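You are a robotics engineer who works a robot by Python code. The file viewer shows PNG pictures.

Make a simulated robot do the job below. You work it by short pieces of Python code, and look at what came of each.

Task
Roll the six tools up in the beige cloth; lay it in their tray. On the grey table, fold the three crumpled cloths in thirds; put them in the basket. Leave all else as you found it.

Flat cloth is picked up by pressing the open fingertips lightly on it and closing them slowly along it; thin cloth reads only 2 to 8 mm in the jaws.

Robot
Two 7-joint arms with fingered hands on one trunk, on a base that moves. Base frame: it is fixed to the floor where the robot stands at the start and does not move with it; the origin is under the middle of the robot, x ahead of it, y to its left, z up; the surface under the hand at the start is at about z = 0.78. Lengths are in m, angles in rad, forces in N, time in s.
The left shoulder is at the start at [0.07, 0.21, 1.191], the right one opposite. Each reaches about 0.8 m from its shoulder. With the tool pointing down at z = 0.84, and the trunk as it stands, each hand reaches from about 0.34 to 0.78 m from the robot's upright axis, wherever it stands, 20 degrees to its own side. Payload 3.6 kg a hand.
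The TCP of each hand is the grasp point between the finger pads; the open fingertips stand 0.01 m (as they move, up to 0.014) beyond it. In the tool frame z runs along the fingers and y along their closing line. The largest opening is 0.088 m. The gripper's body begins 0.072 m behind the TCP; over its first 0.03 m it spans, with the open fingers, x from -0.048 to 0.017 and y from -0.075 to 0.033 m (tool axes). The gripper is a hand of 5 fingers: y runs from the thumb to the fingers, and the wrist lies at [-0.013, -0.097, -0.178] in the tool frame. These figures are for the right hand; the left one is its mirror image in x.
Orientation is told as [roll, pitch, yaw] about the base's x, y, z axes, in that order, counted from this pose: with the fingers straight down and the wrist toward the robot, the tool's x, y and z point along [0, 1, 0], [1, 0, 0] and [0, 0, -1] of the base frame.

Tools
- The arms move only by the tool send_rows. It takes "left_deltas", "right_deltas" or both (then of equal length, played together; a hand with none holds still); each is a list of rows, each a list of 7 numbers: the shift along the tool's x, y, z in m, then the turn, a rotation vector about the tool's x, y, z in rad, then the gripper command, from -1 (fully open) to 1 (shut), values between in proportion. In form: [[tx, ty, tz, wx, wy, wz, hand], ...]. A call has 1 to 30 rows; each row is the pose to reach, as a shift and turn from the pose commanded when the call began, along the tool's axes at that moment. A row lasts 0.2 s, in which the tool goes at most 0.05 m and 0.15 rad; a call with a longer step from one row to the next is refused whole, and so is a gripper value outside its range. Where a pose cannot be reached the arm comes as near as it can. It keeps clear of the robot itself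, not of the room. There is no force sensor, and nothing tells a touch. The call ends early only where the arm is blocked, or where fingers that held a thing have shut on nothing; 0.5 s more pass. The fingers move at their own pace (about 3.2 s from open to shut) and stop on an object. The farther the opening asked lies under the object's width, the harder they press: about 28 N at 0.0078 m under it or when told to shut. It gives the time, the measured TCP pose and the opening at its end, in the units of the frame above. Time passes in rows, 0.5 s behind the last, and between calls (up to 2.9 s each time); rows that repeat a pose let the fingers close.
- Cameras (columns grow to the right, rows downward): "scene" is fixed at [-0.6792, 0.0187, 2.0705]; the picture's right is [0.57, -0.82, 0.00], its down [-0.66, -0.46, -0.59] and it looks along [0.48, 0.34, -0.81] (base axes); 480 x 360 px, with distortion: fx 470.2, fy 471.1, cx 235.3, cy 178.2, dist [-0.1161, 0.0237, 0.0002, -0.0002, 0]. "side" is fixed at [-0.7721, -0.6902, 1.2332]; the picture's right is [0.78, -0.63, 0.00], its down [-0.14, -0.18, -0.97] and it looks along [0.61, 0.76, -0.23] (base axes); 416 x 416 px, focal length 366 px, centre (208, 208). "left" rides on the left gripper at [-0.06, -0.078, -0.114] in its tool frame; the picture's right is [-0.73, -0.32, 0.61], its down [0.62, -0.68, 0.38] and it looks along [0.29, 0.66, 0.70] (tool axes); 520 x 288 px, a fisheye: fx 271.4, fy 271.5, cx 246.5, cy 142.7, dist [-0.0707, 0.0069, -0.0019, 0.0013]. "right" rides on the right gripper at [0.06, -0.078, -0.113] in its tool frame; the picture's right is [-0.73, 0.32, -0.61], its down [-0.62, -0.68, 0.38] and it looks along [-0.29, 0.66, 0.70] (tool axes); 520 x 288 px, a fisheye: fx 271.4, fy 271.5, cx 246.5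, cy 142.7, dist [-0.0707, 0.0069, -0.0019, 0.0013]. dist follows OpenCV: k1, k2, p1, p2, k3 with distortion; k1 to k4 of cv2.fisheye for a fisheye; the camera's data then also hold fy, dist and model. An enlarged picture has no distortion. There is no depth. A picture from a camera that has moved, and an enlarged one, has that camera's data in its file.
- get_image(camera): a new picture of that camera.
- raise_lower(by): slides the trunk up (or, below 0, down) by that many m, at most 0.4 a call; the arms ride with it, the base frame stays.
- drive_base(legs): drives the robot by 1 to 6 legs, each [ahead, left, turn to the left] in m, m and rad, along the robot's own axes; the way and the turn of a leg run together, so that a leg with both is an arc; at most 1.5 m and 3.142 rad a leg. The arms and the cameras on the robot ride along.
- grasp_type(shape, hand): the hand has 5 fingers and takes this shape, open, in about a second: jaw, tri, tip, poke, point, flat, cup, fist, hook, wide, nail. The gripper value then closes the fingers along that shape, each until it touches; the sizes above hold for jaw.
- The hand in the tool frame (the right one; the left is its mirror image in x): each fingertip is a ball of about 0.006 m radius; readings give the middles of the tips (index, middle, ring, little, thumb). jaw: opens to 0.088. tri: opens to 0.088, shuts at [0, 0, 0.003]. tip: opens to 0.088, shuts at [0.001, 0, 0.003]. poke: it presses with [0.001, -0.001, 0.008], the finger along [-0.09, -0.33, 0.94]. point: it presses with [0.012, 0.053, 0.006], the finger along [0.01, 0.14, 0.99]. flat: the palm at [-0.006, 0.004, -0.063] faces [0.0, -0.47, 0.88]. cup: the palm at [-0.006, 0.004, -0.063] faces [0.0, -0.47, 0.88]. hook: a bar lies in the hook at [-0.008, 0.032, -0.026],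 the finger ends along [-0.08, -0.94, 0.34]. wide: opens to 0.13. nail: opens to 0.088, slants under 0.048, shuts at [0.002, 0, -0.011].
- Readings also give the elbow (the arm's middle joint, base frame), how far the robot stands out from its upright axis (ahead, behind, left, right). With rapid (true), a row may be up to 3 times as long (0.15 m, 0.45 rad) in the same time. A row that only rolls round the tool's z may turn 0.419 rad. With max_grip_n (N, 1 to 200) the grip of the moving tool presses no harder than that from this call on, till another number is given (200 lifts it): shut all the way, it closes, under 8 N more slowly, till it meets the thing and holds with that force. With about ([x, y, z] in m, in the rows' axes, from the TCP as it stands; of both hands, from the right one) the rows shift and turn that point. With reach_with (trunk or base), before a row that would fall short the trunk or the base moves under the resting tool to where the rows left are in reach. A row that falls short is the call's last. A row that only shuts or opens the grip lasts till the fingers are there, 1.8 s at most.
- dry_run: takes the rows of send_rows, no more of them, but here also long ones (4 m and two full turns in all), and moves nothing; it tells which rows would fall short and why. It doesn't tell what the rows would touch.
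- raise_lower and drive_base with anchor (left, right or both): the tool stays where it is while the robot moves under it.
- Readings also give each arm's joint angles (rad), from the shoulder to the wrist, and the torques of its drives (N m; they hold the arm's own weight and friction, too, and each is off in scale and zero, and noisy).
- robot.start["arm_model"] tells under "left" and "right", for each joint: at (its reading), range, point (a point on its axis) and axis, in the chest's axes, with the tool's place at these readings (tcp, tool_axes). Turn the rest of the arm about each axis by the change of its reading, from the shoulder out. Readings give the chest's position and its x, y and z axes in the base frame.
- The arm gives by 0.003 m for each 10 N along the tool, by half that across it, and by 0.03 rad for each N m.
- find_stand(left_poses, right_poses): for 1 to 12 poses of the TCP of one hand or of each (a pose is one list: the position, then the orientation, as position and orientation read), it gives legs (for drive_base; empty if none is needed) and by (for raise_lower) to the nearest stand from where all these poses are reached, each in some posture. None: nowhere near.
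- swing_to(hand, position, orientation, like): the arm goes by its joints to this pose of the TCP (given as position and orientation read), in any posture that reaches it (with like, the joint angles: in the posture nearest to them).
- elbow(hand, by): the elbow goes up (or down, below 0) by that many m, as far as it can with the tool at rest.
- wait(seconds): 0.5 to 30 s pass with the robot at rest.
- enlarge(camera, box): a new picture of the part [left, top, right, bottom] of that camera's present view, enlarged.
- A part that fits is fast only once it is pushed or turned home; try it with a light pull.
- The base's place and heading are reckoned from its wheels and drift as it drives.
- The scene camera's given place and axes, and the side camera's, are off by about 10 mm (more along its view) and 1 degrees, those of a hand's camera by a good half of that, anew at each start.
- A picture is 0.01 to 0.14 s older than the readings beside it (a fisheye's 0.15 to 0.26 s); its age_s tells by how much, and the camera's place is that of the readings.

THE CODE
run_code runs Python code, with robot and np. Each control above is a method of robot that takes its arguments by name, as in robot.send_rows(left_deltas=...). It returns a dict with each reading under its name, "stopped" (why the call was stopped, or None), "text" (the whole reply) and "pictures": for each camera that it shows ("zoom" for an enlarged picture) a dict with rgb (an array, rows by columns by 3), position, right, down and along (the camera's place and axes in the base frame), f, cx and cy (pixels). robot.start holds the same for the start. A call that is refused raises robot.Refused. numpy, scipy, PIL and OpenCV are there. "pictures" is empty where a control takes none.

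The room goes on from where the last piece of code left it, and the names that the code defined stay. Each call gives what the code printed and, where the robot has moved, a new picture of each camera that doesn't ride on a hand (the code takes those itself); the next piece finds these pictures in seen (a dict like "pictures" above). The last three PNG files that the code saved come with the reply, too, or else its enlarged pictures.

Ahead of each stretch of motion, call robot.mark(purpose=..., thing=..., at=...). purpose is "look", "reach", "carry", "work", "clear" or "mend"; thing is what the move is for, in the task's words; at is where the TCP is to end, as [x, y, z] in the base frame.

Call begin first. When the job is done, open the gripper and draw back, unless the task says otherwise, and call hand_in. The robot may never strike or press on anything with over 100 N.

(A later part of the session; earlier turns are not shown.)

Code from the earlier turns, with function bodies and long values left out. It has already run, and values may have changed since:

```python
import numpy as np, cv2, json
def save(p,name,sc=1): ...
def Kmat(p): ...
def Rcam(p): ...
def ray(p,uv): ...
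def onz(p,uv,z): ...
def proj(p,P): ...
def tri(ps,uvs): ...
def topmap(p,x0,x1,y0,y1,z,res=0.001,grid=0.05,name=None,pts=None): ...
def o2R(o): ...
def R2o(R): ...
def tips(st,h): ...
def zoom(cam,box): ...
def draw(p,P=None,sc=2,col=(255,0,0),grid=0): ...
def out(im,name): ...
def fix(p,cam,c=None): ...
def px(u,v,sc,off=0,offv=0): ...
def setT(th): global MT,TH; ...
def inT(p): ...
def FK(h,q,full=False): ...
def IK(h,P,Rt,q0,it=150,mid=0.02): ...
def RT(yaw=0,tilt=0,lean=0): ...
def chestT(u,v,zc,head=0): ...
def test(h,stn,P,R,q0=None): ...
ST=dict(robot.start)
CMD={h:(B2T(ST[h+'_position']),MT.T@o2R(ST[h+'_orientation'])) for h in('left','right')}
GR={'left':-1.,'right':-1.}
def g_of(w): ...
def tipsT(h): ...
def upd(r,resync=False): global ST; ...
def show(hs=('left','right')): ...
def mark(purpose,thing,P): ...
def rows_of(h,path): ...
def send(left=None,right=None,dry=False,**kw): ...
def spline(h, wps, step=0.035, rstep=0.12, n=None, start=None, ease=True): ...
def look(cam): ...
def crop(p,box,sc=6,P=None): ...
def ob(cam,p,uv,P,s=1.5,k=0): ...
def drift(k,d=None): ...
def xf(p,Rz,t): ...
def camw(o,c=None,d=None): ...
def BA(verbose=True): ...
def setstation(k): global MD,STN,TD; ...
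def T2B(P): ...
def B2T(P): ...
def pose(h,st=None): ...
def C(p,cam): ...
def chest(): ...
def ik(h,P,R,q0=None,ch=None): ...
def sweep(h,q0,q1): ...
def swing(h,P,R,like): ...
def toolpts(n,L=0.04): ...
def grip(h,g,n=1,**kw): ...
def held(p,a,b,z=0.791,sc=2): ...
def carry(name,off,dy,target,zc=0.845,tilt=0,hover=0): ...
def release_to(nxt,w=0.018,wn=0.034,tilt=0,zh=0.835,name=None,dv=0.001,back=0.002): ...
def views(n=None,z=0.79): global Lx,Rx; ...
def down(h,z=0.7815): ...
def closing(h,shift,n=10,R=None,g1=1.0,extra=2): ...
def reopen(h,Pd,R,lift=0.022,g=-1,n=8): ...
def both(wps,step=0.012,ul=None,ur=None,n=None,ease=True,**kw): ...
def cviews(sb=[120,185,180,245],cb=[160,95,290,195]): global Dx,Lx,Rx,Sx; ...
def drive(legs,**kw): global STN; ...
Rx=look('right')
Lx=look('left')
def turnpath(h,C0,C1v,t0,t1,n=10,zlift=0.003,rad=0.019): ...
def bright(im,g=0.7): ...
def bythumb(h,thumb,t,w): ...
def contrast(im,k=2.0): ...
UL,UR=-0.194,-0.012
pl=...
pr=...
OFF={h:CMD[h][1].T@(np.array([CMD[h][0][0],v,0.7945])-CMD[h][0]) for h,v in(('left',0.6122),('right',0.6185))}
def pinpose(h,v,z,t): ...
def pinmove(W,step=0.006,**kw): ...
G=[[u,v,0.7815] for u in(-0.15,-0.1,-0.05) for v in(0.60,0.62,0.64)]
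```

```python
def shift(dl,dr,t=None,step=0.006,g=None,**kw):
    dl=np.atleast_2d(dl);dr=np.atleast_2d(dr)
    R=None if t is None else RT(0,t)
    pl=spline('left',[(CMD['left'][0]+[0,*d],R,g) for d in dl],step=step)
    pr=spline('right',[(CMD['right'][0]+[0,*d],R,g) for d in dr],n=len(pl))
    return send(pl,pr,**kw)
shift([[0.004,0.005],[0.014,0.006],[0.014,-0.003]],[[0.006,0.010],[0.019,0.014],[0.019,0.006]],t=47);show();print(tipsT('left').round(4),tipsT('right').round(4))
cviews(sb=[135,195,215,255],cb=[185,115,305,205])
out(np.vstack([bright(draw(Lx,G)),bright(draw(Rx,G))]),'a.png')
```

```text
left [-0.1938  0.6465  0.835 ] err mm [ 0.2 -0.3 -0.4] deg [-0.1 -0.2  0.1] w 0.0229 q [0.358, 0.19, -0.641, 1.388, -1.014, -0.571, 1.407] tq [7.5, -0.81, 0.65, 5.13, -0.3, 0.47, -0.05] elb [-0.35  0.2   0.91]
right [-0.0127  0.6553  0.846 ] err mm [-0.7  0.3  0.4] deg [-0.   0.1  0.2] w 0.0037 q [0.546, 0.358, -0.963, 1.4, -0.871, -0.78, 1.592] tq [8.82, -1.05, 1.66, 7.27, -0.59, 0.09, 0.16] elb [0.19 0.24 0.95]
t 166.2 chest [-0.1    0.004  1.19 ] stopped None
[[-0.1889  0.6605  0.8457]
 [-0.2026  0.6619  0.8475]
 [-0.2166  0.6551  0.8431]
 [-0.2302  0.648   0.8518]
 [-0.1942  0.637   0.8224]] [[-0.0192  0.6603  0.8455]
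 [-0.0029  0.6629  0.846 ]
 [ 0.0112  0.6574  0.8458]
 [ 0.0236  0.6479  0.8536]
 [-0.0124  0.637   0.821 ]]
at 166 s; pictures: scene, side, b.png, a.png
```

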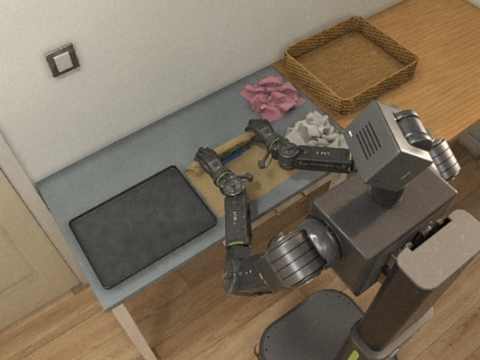

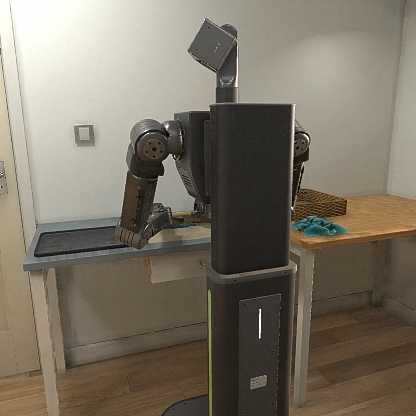

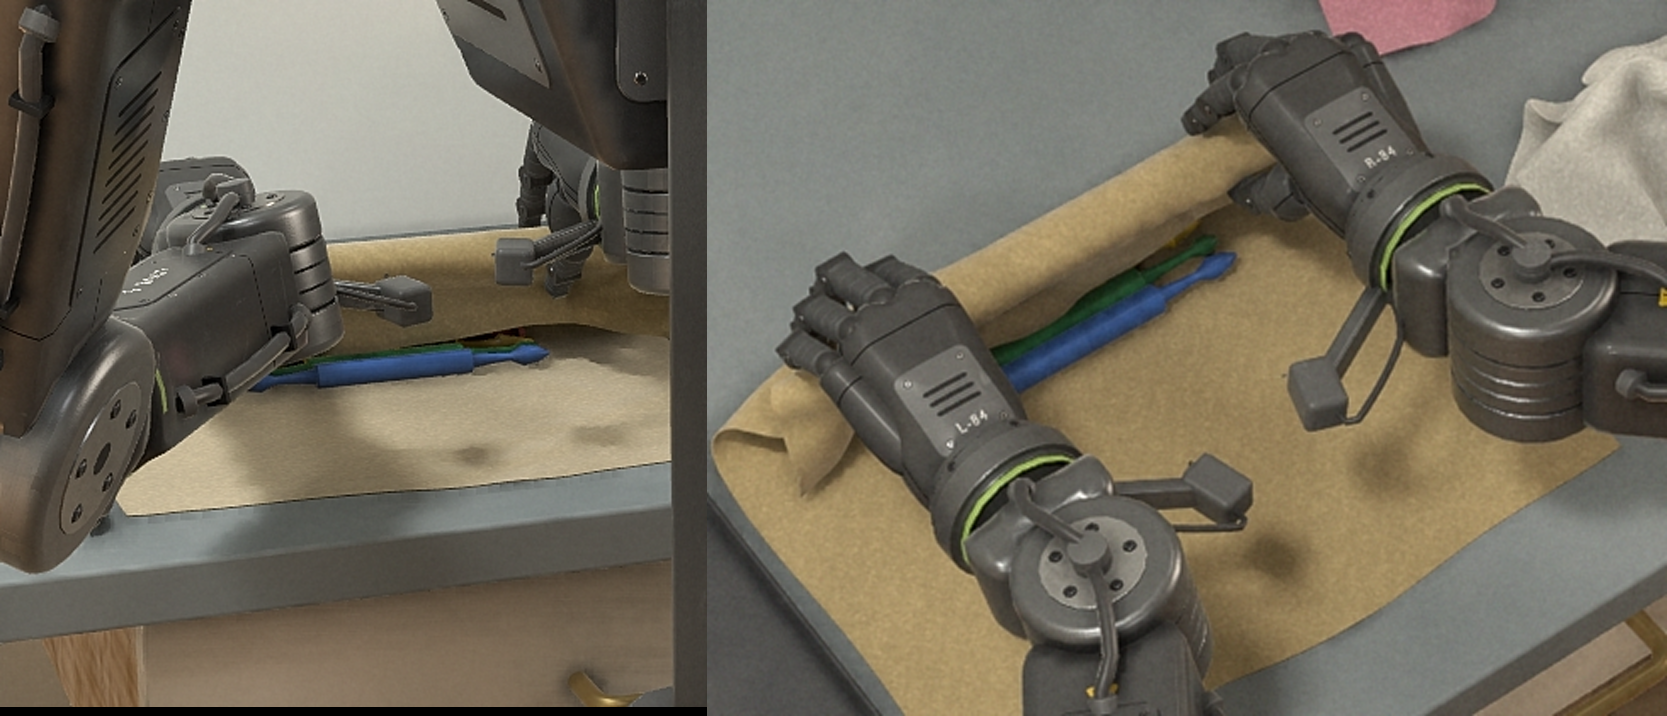

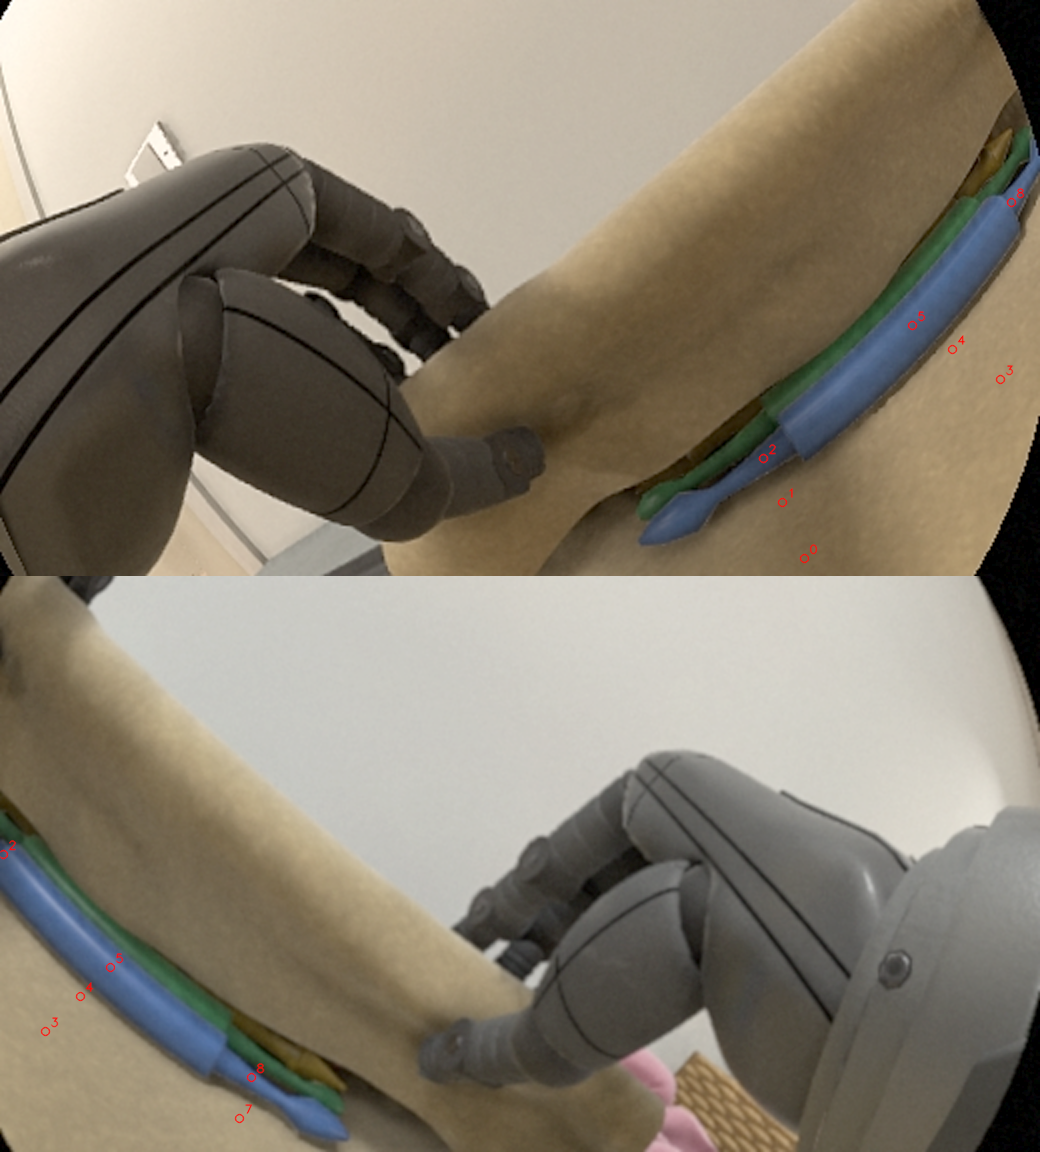

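```python
shift([[-0.020,-0.014],[-0.038,-0.026],[-0.045,-0.0325]],[[-0.020,-0.013],[-0.038,-0.025],[-0.045,-0.031]],t=47);show();print(tipsT('left').round(4),tipsT('right').round(4))
cviews(sb=[135,195,215,255],cb=[185,115,305,205])
out(np.vstack([bright(draw(Lx,G)),bright(draw(Rx,G))]),'a.png')
```

```text
left [-0.1935  0.6019  0.8025] err mm [ 0.5  0.  -0.4] deg [-0.1 -0.3 -0. ] w 0.0229 q [0.222, 0.206, -0.639, 1.452, -1.173, -0.578, 1.52] tq [6.33, -0.82, 0.39, 5.98, -0.34, 0.35, -0.04] elb [-0.36  0.16  0.9 ]
right [-0.0123  0.6108  0.8147] err mm [-0.3  0.8  0.1] deg [-0.   0.1  0.2] w 0.0037 q [0.438, 0.394, -0.997, 1.475, -0.977, -0.836, 1.672] tq [7.58, -0.15, 1.29, 7.58, -0.64, 0.12, 0.16] elb [0.2  0.21 0.93]
t 169.2 chest [-0.1    0.003  1.19 ] stopped None
[[-0.1886  0.6159  0.8133]
 [-0.2023  0.6173  0.815 ]
 [-0.2163  0.6104  0.8105]
 [-0.2299  0.6034  0.8192]
 [-0.1939  0.5924  0.7899]] [[-0.0188  0.6158  0.8142]
 [-0.0026  0.6184  0.8147]
 [ 0.0116  0.6129  0.8145]
 [ 0.0239  0.6034  0.8223]
 [-0.0121  0.5925  0.7897]]
at 169 s; pictures: scene, side, b.png, a.png
```

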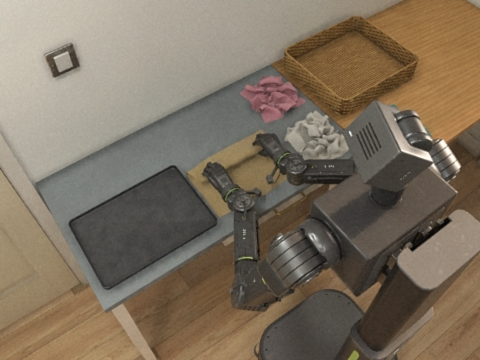

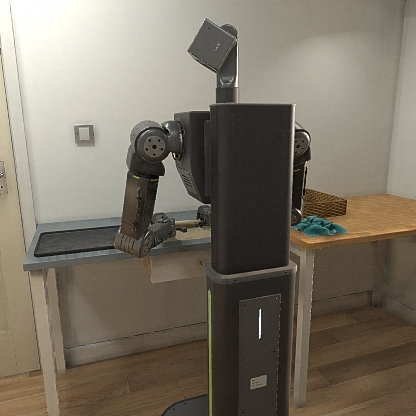

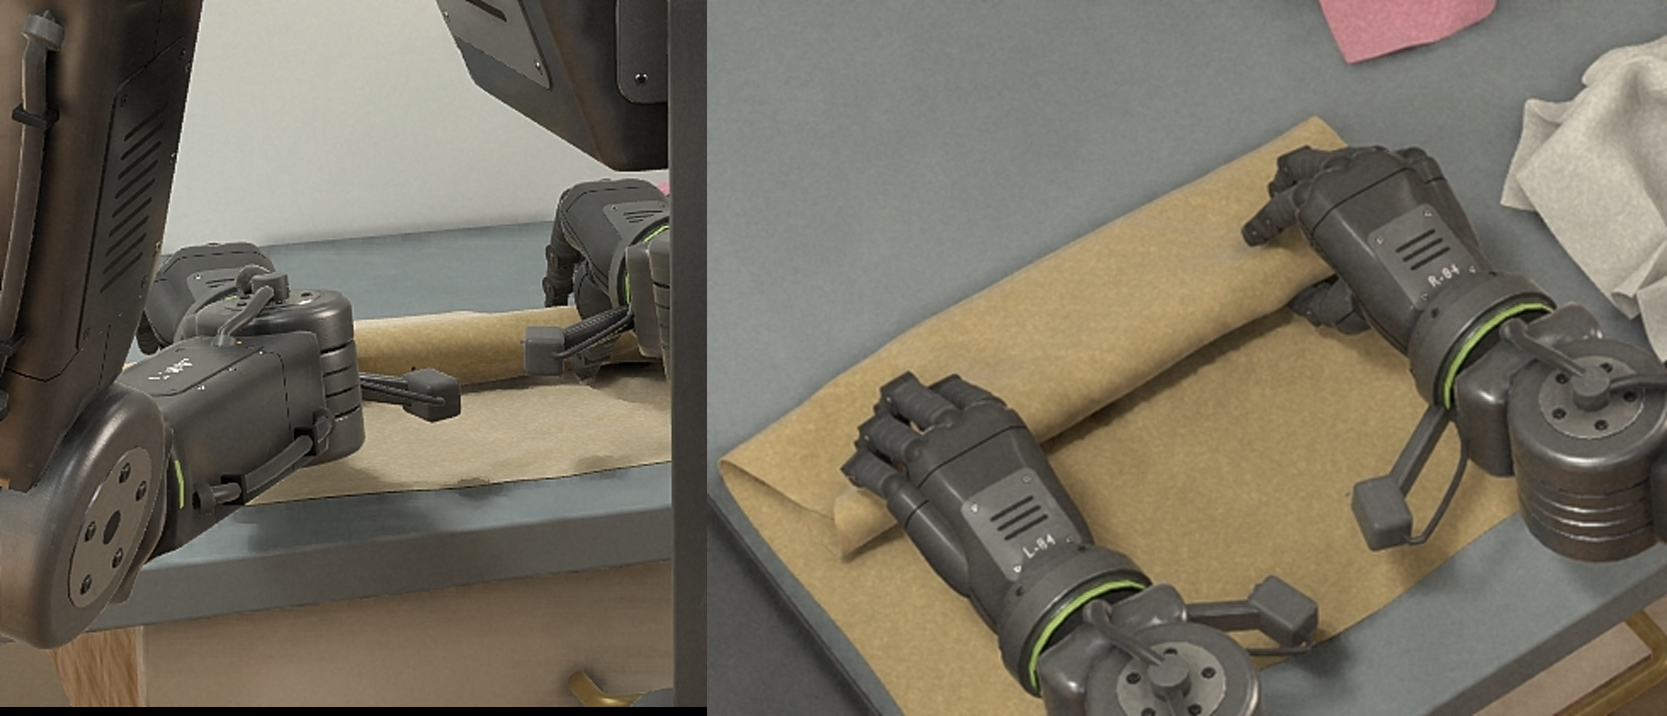

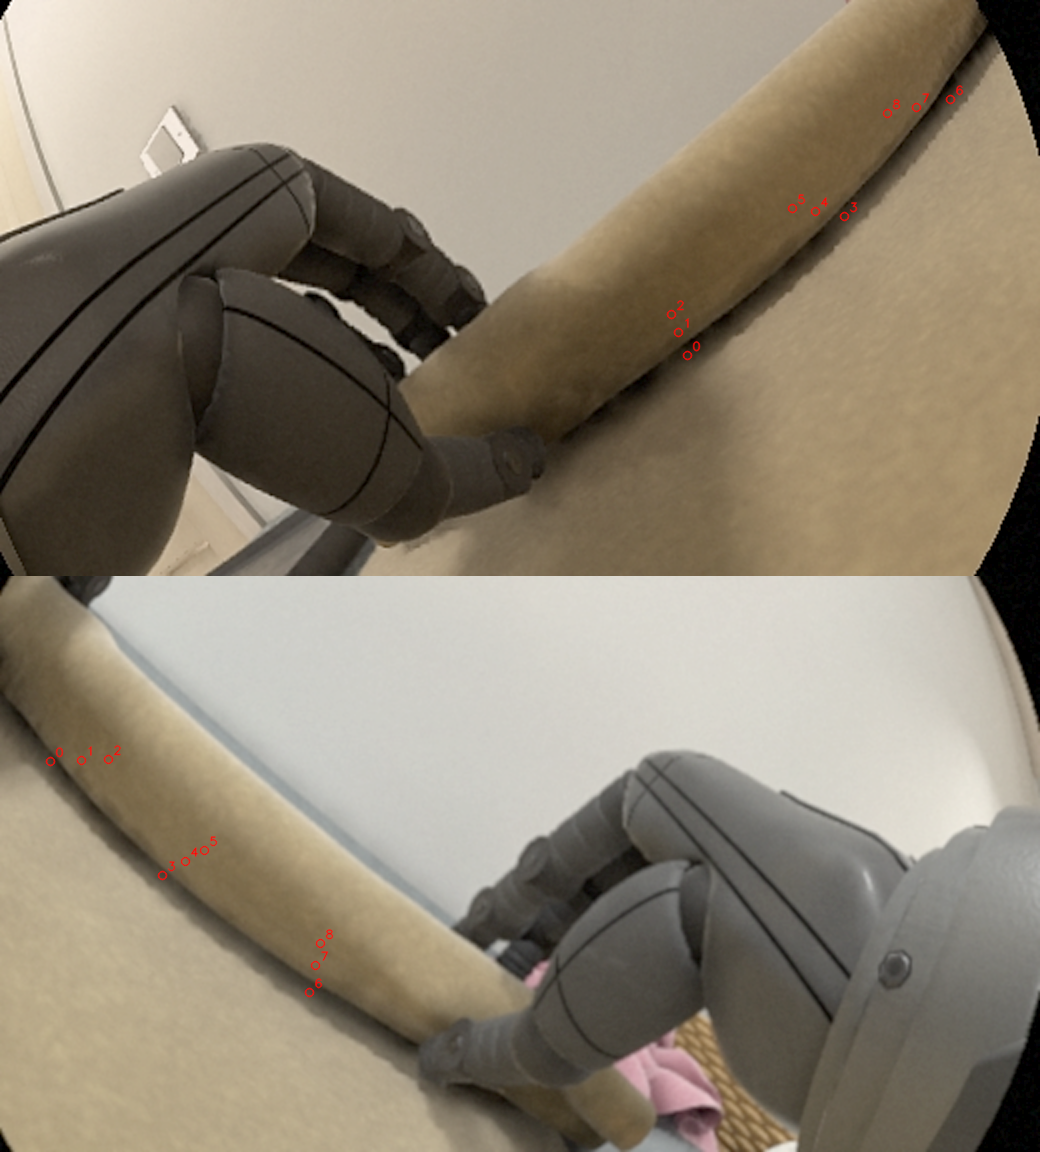

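```python
mark('clear','beige cloth, tucked',[UL,0.62,0.85])
P,R=CMD['left'];Pr,Rr_=CMD['right']
sym=bythumb('right',[UR,0.592,0.790],47,0.025)
pl=[(P,R,1.0)]*3;pr=[(Pr+(sym[0]-Pr)*f,Rr_,g_of(w)) for f,w in((0.25,0.008),(0.6,0.017),(1.0,0.025))]
for h,p,u in(('left',pl,UL),('right',pr,UR)):
    p+=[bythumb(h,[u,0.590,0.790],46,0.029),bythumb(h,[u,0.586,0.790],45,0.034),bythumb(h,[u,0.581,0.790],44,0.039),bythumb(h,[u,0.575,0.790],43,0.044)]
    p+=spline(h,[bythumb(h,[u,0.566,0.797],38,0.05),([u,0.60,0.85],RT(0,24),g_of(0.06))],start=p[-1],n=7)
send(pl,pr);show()
cviews(sb=[135,195,215,255],cb=[185,115,305,205])
```

```text
left [-0.1933  0.5999  0.8501] err mm [ 0.7 -0.1  0.1] deg [ 0. -0. -0.] w 0.0588 q [0.426, 0.304, -0.705, 1.693, -0.232, -1.025, 0.85] tq [8.57, 0.24, 1.83, 4.69, -0.26, 0.43, -0.08] elb [-0.39  0.21  0.93]
right [-0.0127  0.6005  0.85  ] err mm [-0.7  0.5  0. ] deg [0.4 0.  0.2] w 0.0581 q [0.592, 0.461, -0.97, 1.703, -0.185, -1.079, 1.126] tq [8.37, 0.5, 2.28, 6.19, -0.6, 0.2, 0.01] elb [0.22 0.25 0.96]
t 172.8 chest [-0.1    0.003  1.191] stopped None
at 173 s; pictures: scene, side, a.png, b.png
```

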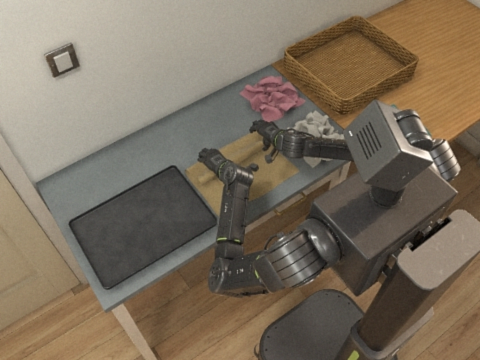

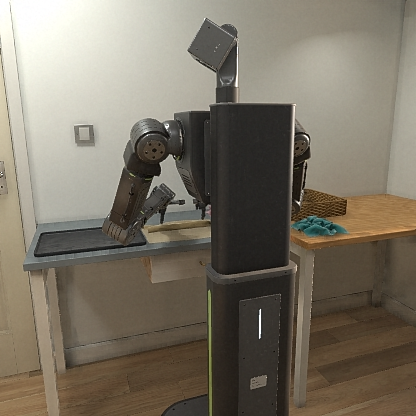

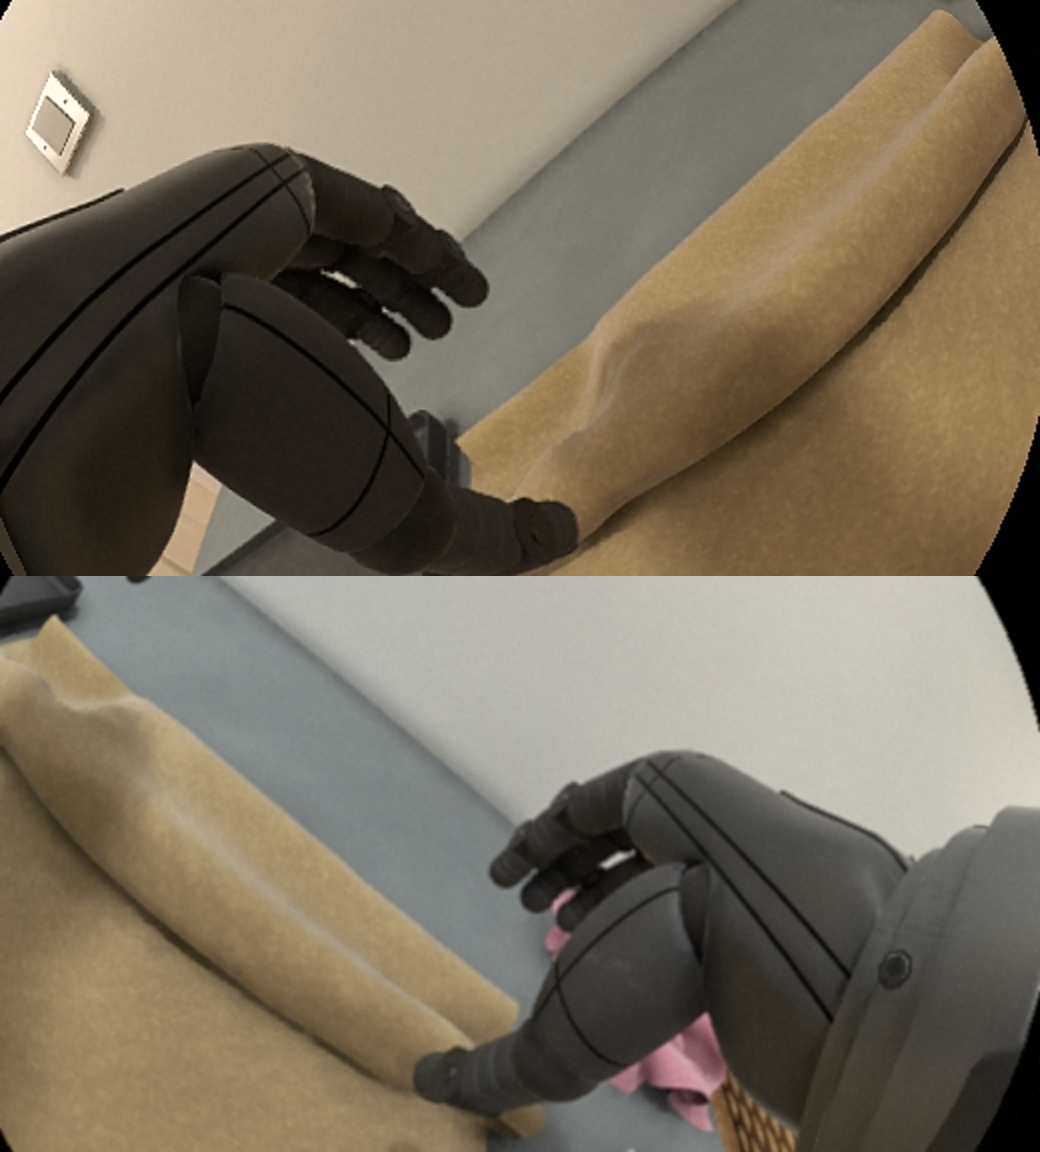

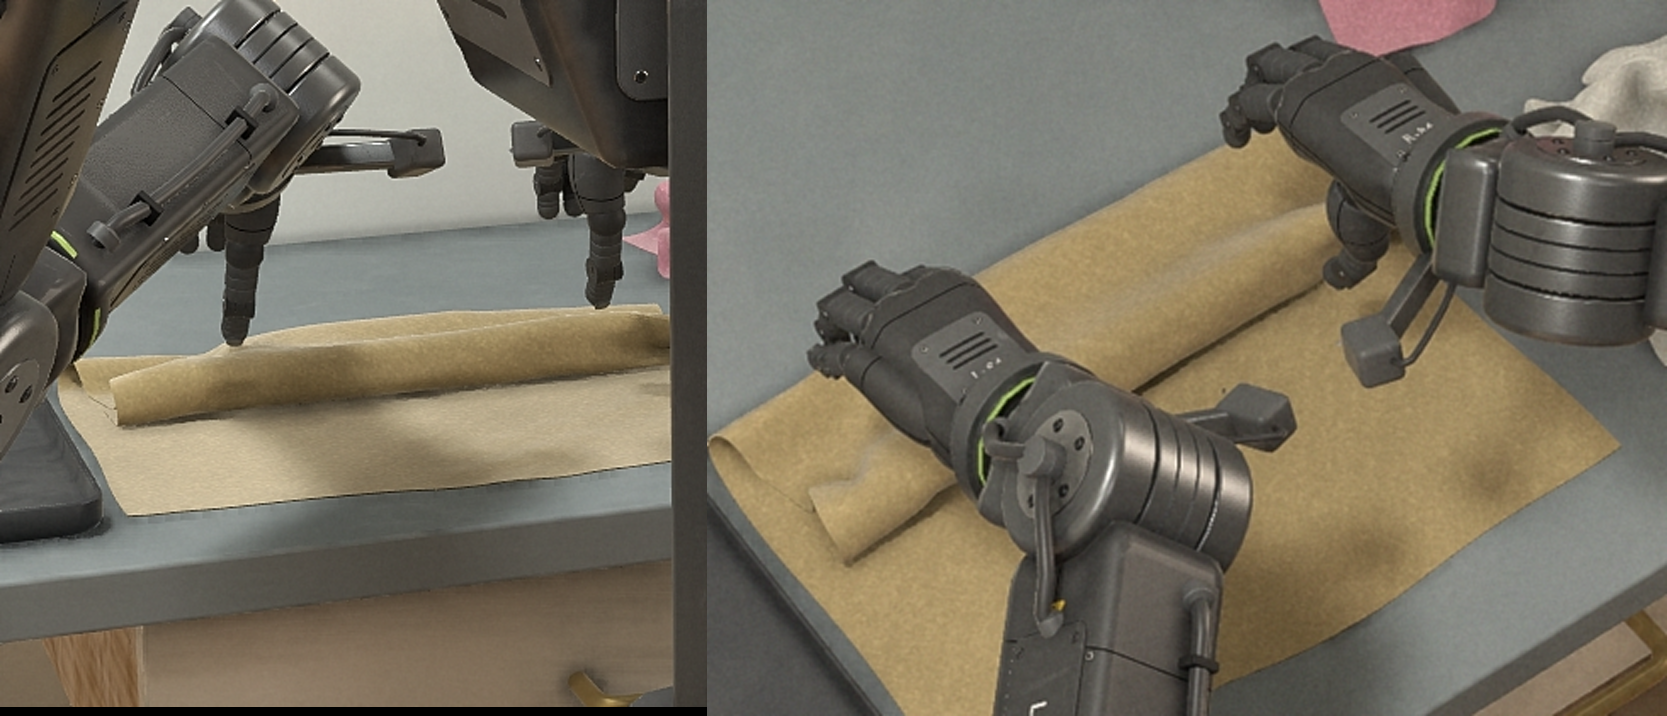

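```python
def shape(h,s):
    upd(robot.grasp_type(shape=s,hand=h));GR[h]=-1.0
mark('reach','top of the beige roll',[-0.19,0.62,0.78])
shape('left','flat');shape('right','flat');show()
print(ST['left_fingertips'],ST['right_fingertips']);print(tipsT('left').round(4),tipsT('right').round(4))
cviews(sb=[135,175,215,255],cb=[185,115,305,205])
```

```text
left [-0.1933  0.6003  0.8501] err mm [0.7 0.3 0.1] deg [ 0. -0. -0.] w 0.0 q [0.428, 0.304, -0.705, 1.691, -0.232, -1.025, 0.85] tq [8.04, 0.93, 1.73, 4.91, -0.27, 0.45, -0.08] elb [-0.39  0.21  0.93]
right [-0.0127  0.6005  0.8499] err mm [-0.7  0.5 -0.1] deg [0.4 0.  0.2] w 0.0807 q [0.592, 0.461, -0.97, 1.703, -0.187, -1.079, 1.126] tq [8.35, 0.64, 2.5, 6.37, -0.59, 0.18, -0.01] elb [0.22 0.25 0.96]
t 174.6 chest [-0.1    0.003  1.191] stopped None
[[-0.0083, 0.078, -0.0167], [0.0089, 0.089, -0.0157], [0.0268, 0.082, -0.0197], [0.046, 0.0607, -0.0267], [-0.0341, 0.0464, -0.0397]] [[0.0099, 0.0791, -0.0193], [-0.009, 0.086, -0.014], [-0.0273, 0.0795, -0.0179], [-0.0445, 0.0598, -0.026], [0.0392, 0.0438, -0.0379]]
[[-0.185   0.6647  0.8971]
 [-0.2022  0.6752  0.9007]
 [-0.2201  0.6672  0.9015]
 [-0.2393  0.6448  0.8992]
 [-0.1592  0.6265  0.9052]] [[-0.0228  0.6646  0.9002]
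 [-0.0039  0.6731  0.8982]
 [ 0.0144  0.6656  0.8991]
 [ 0.0317  0.6444  0.8983]
 [-0.052   0.6247  0.9025]]
at 175 s; pictures: scene, side, a.png, b.png
```

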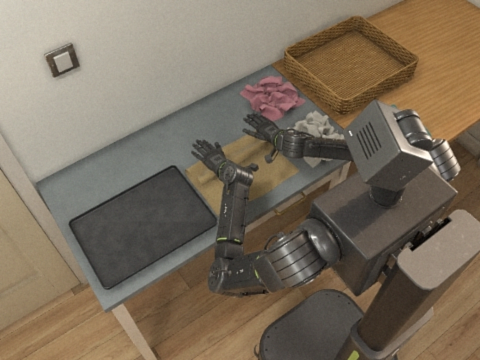

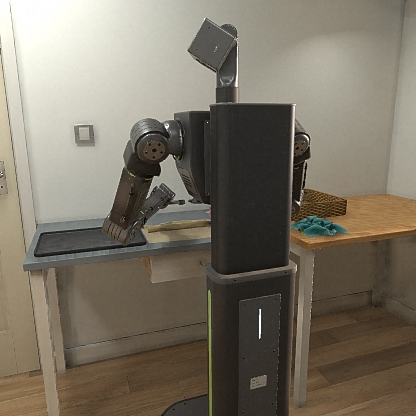

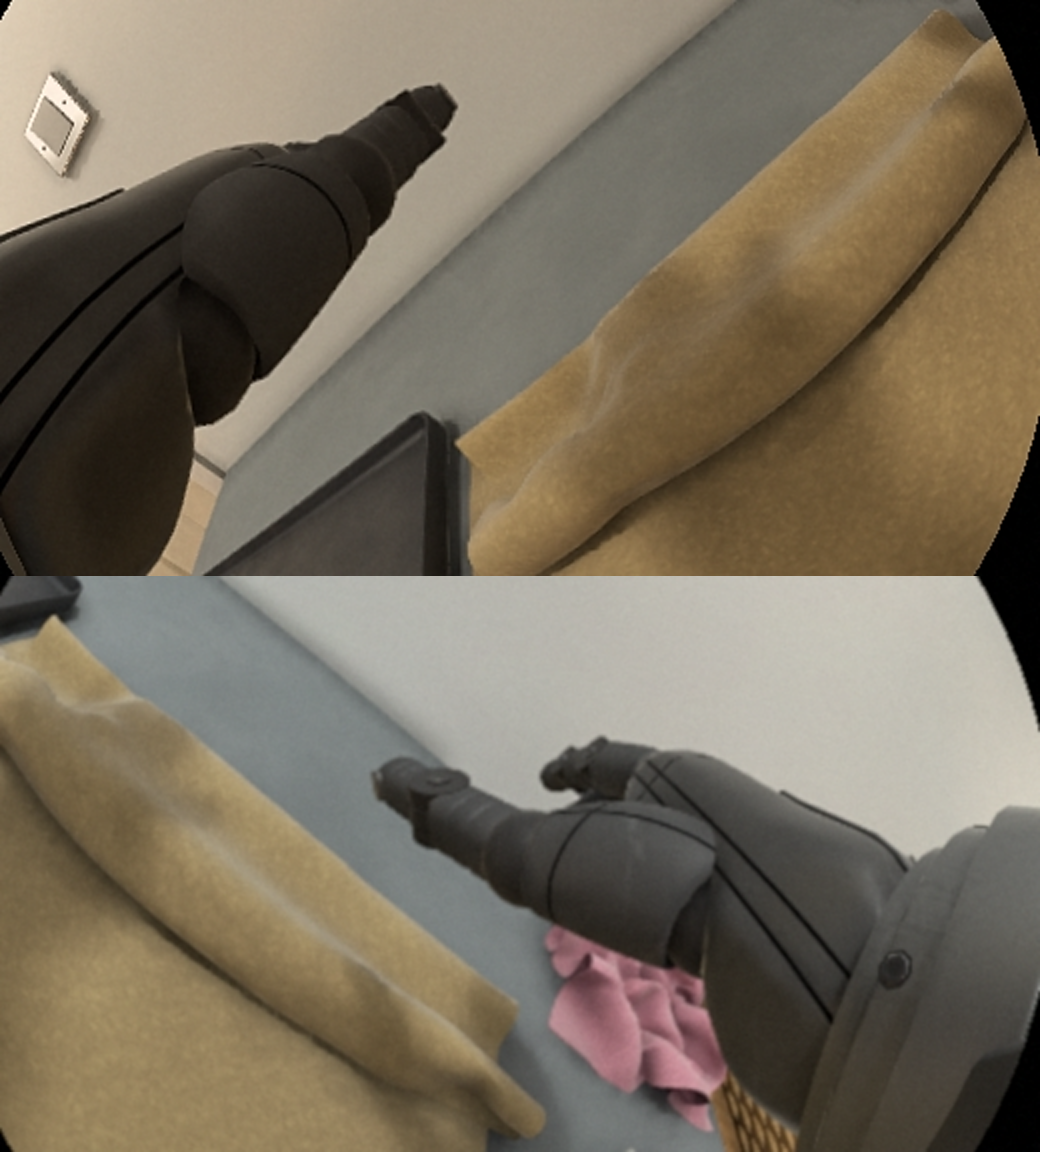

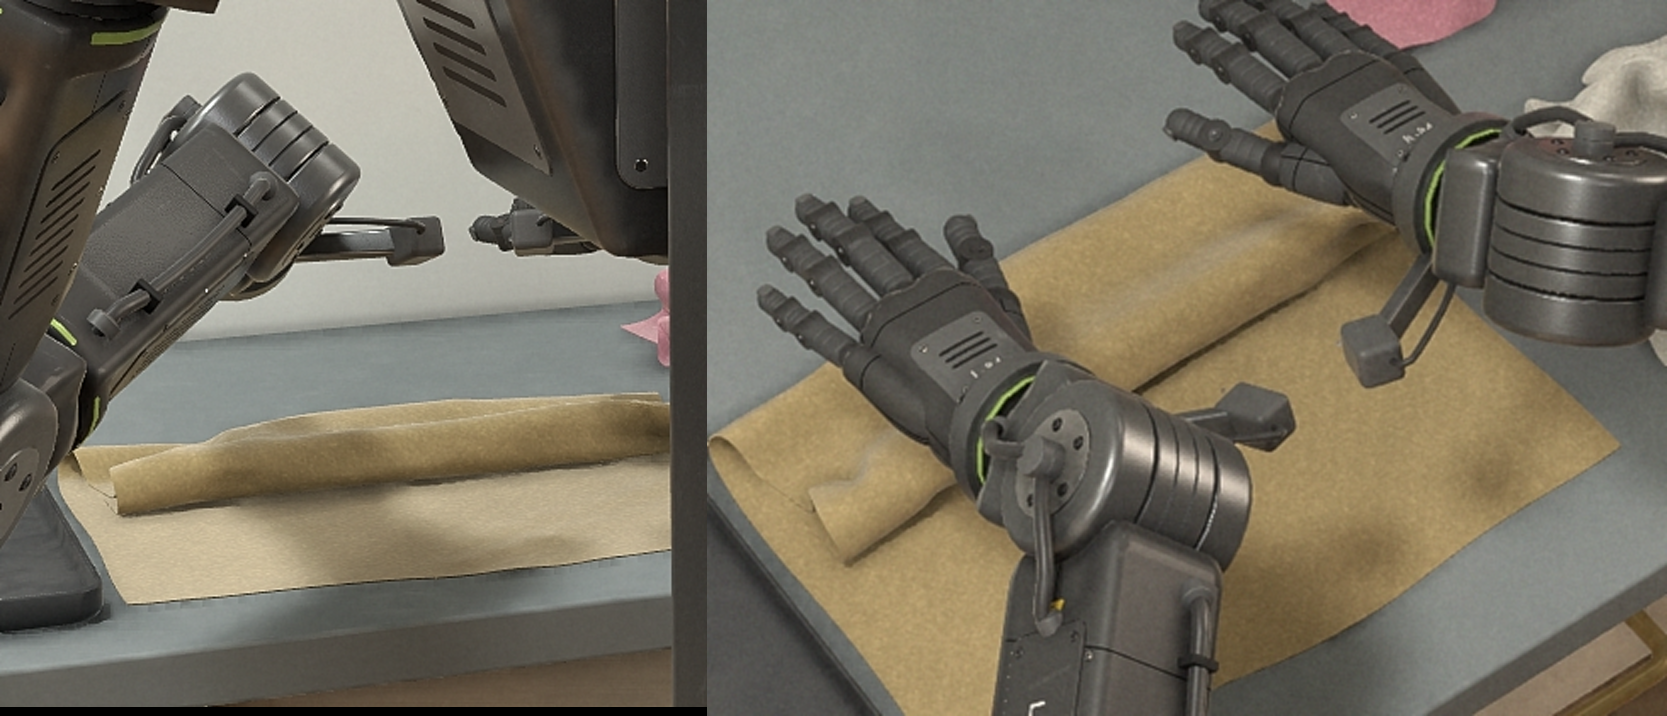

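```python
a=topmap(Lx,-0.28,0.08,0.52,0.72,0.80,res=0.0005,grid=0.02);b=topmap(Rx,-0.28,0.08,0.52,0.72,0.80,res=0.0005,grid=0.02)
c=topmap(Sx,-0.28,0.08,0.52,0.72,0.80,res=0.0005,grid=0.02);d=topmap(Lx,-0.28,0.08,0.52,0.72,0.783,res=0.0005,grid=0.02)
out(np.vstack([np.hstack([contrast(a),contrast(b,1.5)]),np.hstack([contrast(c),contrast(d)])]),'a.png')
Dz=C(zoom('side',[140,205,210,245]),'side')
out(draw(Dz,[[u,v,z] for u in(-0.19,-0.1,-0.01) for v,z in((0.605,0.81),(0.595,0.7815),(0.67,0.81))],2.4)[150:800],'b.png')
```

```text
at 175 s; pictures: a.png, b.png
```

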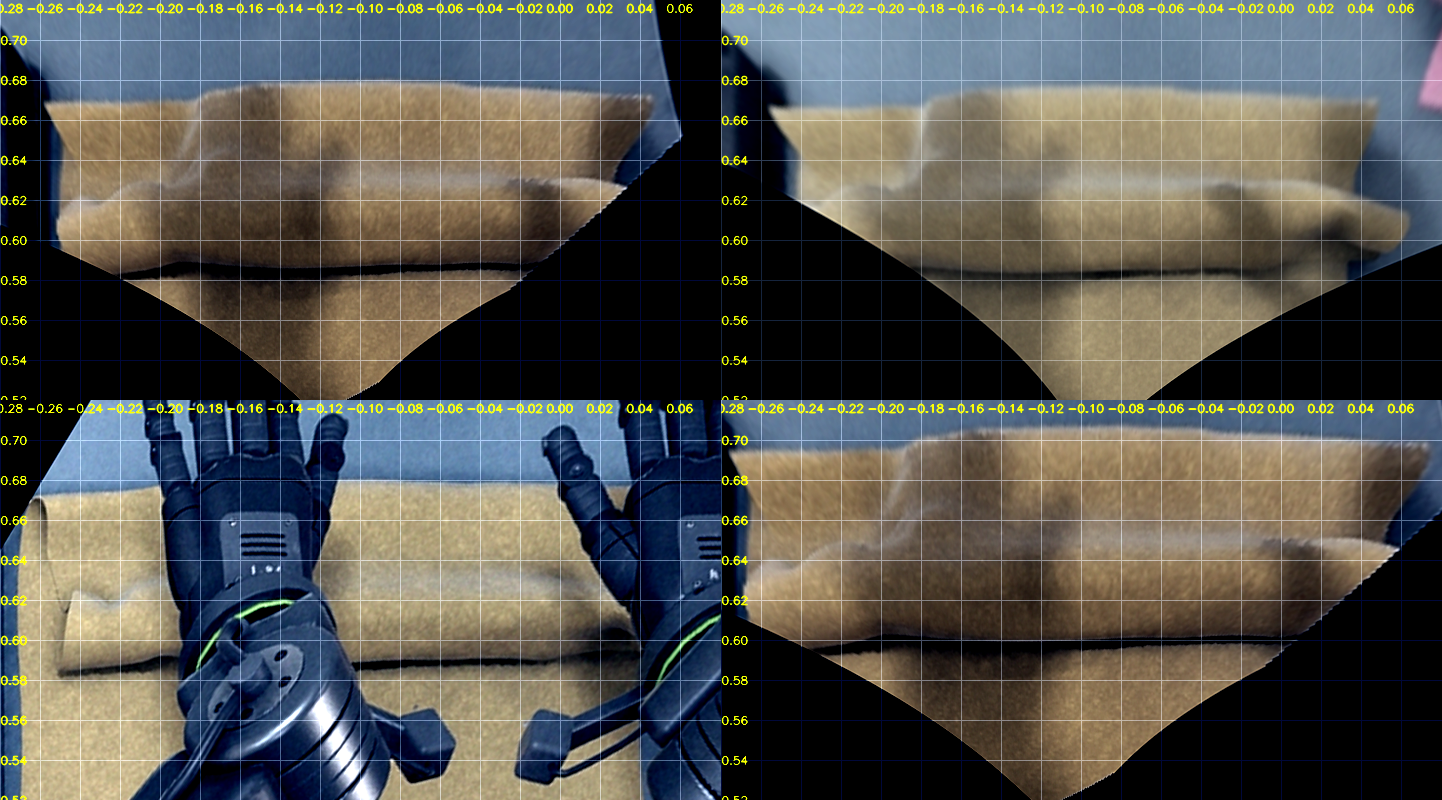

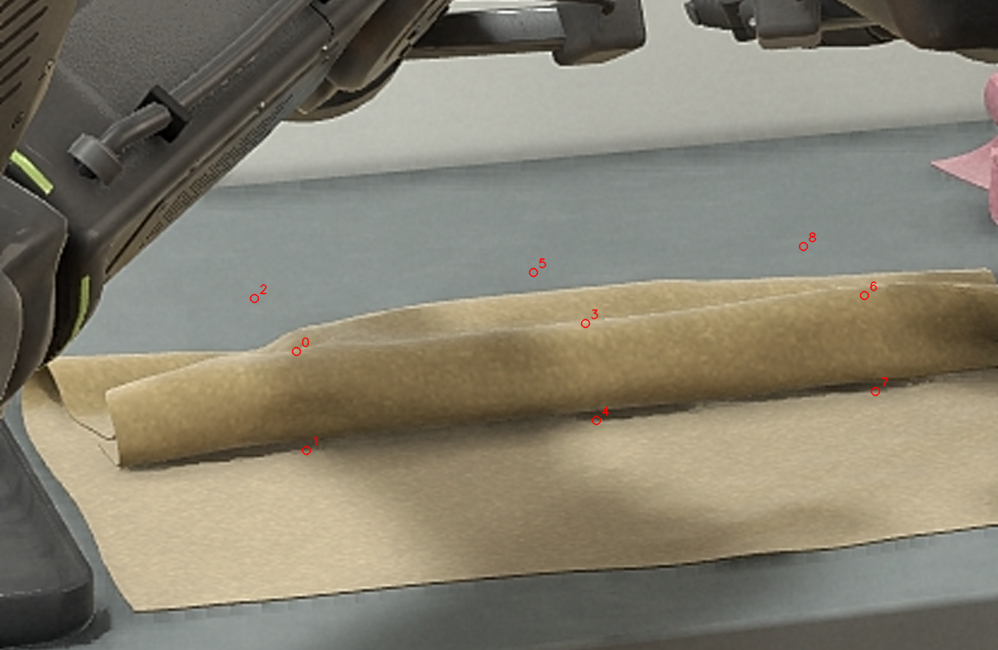

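```python
def toolP(h,X): 
    P,R=pose(h);return P+np.array(X,float)@R.T
Sz=C(zoom('scene',[185,128,235,168]),'scene')
X=[[-0.0083,0.078,-0.0167],[0.0089,0.089,-0.0157],[0.0268,0.082,-0.0197],[0.046,0.0607,-0.0267],[-0.005,0.018,-0.062],[0.009,0.02,-0.061],[0.023,0.016,-0.064],[0.036,0.006,-0.07]]
out(bright(draw(Sz,toolP('left',X),2.2),0.6),'a.png')
Rz_=C(zoom('right',[0,0,120,90]),'right');out(bright(draw(Rz_,toolP('left',X),1.8),0.6),'b.png')
Rz2=C(zoom('right',[240,40,400,200]),'right');out(bright(draw(Rz2,toolP('right',np.array(X)*[-1,1,1]),1.6),0.6),'c.png')
```

```text
at 175 s; pictures: a.png, b.png, c.png
```

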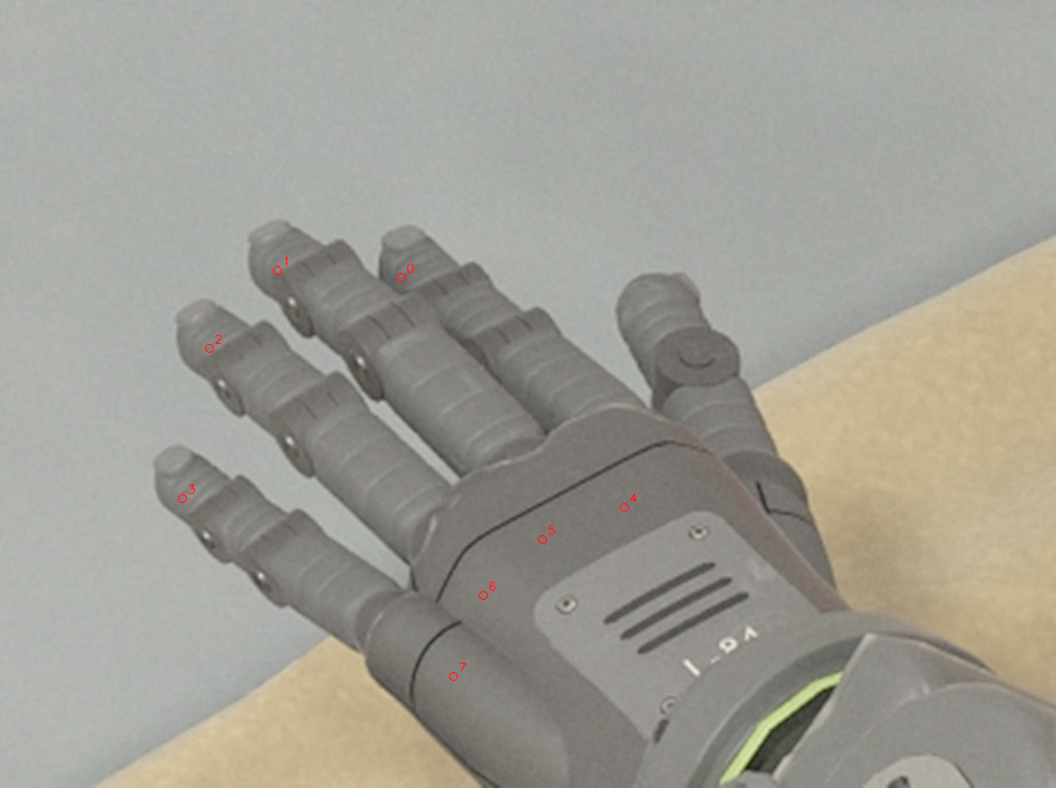

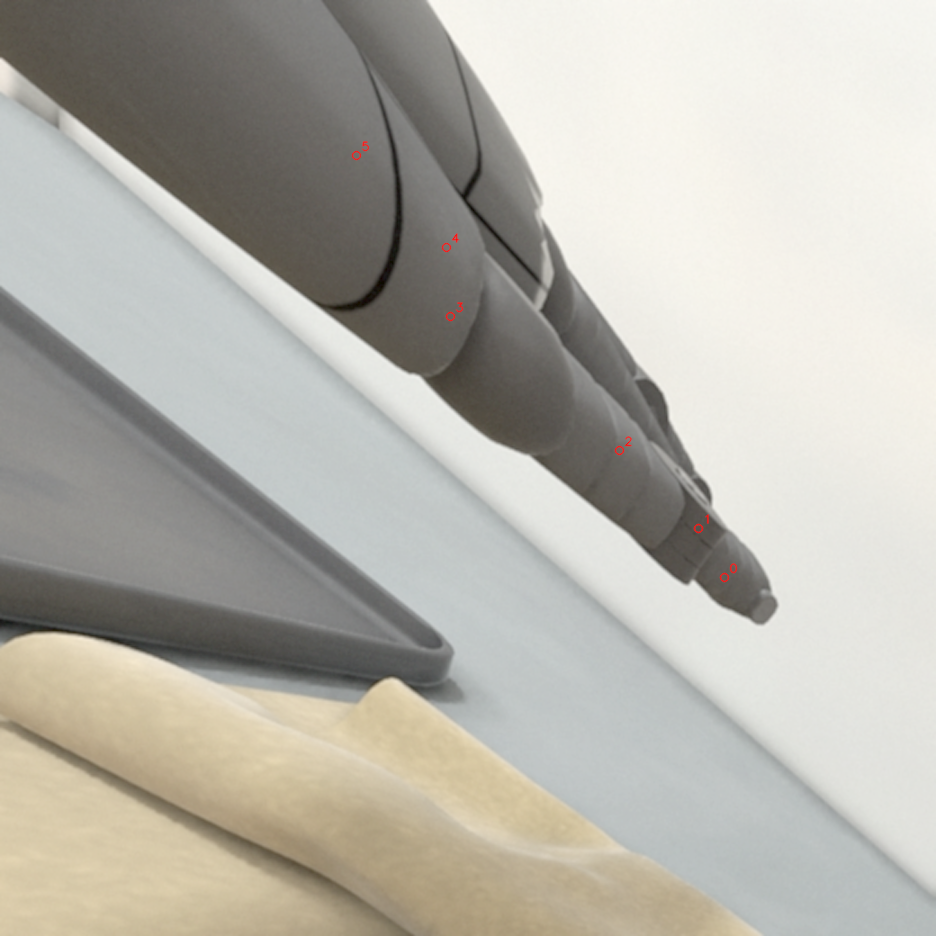

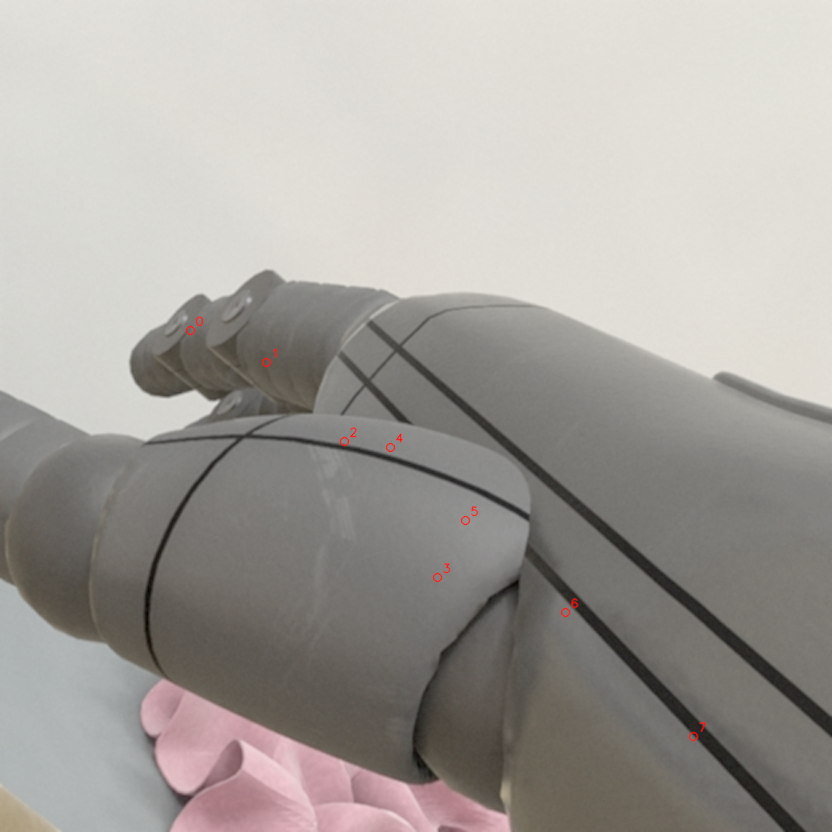

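```python
UL,UR=-0.183,-0.019
def flatmove(W,step=0.01,n=None,tilt=30,ease=True,dv=0.0,**kw):
    pl=spline('left',[([UL,v-dv,z],RT(-7,tilt),-1) for v,z in W],step=step,n=n,ease=ease)
    pr=spline('right',[([UR,v+dv,z],RT(7,tilt),-1) for v,z in W],n=len(pl),ease=ease)
    return send(pl,pr,**kw)
F0={h:np.array(ST[h+'_fingertips']) for h in('left','right')}
def defl():
    n=np.array([0,0.5,-0.866])
    for h in F0: print(h,'finger lift mm',((np.array(ST[h+'_fingertips'])-F0[h])@n*1e3).round(1))
print(flatmove([(0.592,0.79),(0.592,0.758),(0.63,0.758),(0.49,0.758),(0.40,0.76)],dry=True)[:300])
flatmove([(0.593,0.80),(0.592,0.772),(0.592,0.763)],step=0.015);show();defl()
cviews(sb=[135,195,215,255],cb=[185,115,305,205])
```

```text
every row is in reach
left fingertips at the last pose, as now bent (base frame): [[-0.007, 0.492, 0.813], [-0.018, 0.509, 0.818], [-0.038, 0.51, 0.818], [-0.065, 0.498, 0.813], [-0.001, 0.447, 0.818]]
right fingertips at the last pose, as now bent (base frame): [[0.116, 0.45, 0.816], [0.137, 0.454,
left [-0.1826  0.5916  0.7623] err mm [ 0.4 -0.4 -0.7] deg [-0.3  0.1 -0.1] w 0.0 q [0.309, 0.278, -0.721, 1.456, -0.496, -0.607, 1.021] tq [7.76, 0.58, 1.46, 4.81, -0.19, 0.39, -0.09] elb [-0.38  0.18  0.91]
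right [-0.0195  0.5918  0.7629] err mm [-0.5 -0.2 -0.1] deg [-0.1 -0.3 -0.1] w 0.0 q [0.463, 0.426, -1.007, 1.473, -0.52, -0.728, 1.339] tq [7.63, 0.16, 1.67, 6.47, -0.47, 0.09, -0.03] elb [0.21 0.22 0.94]
t 177.1 chest [-0.1    0.003  1.19 ] stopped None
left finger lift mm [1.8 0.  0.  4.7 0. ]
right finger lift mm [1.2 4.5 3.5 4.9 3. ]
at 177 s; pictures: scene, side, a.png, b.png
```

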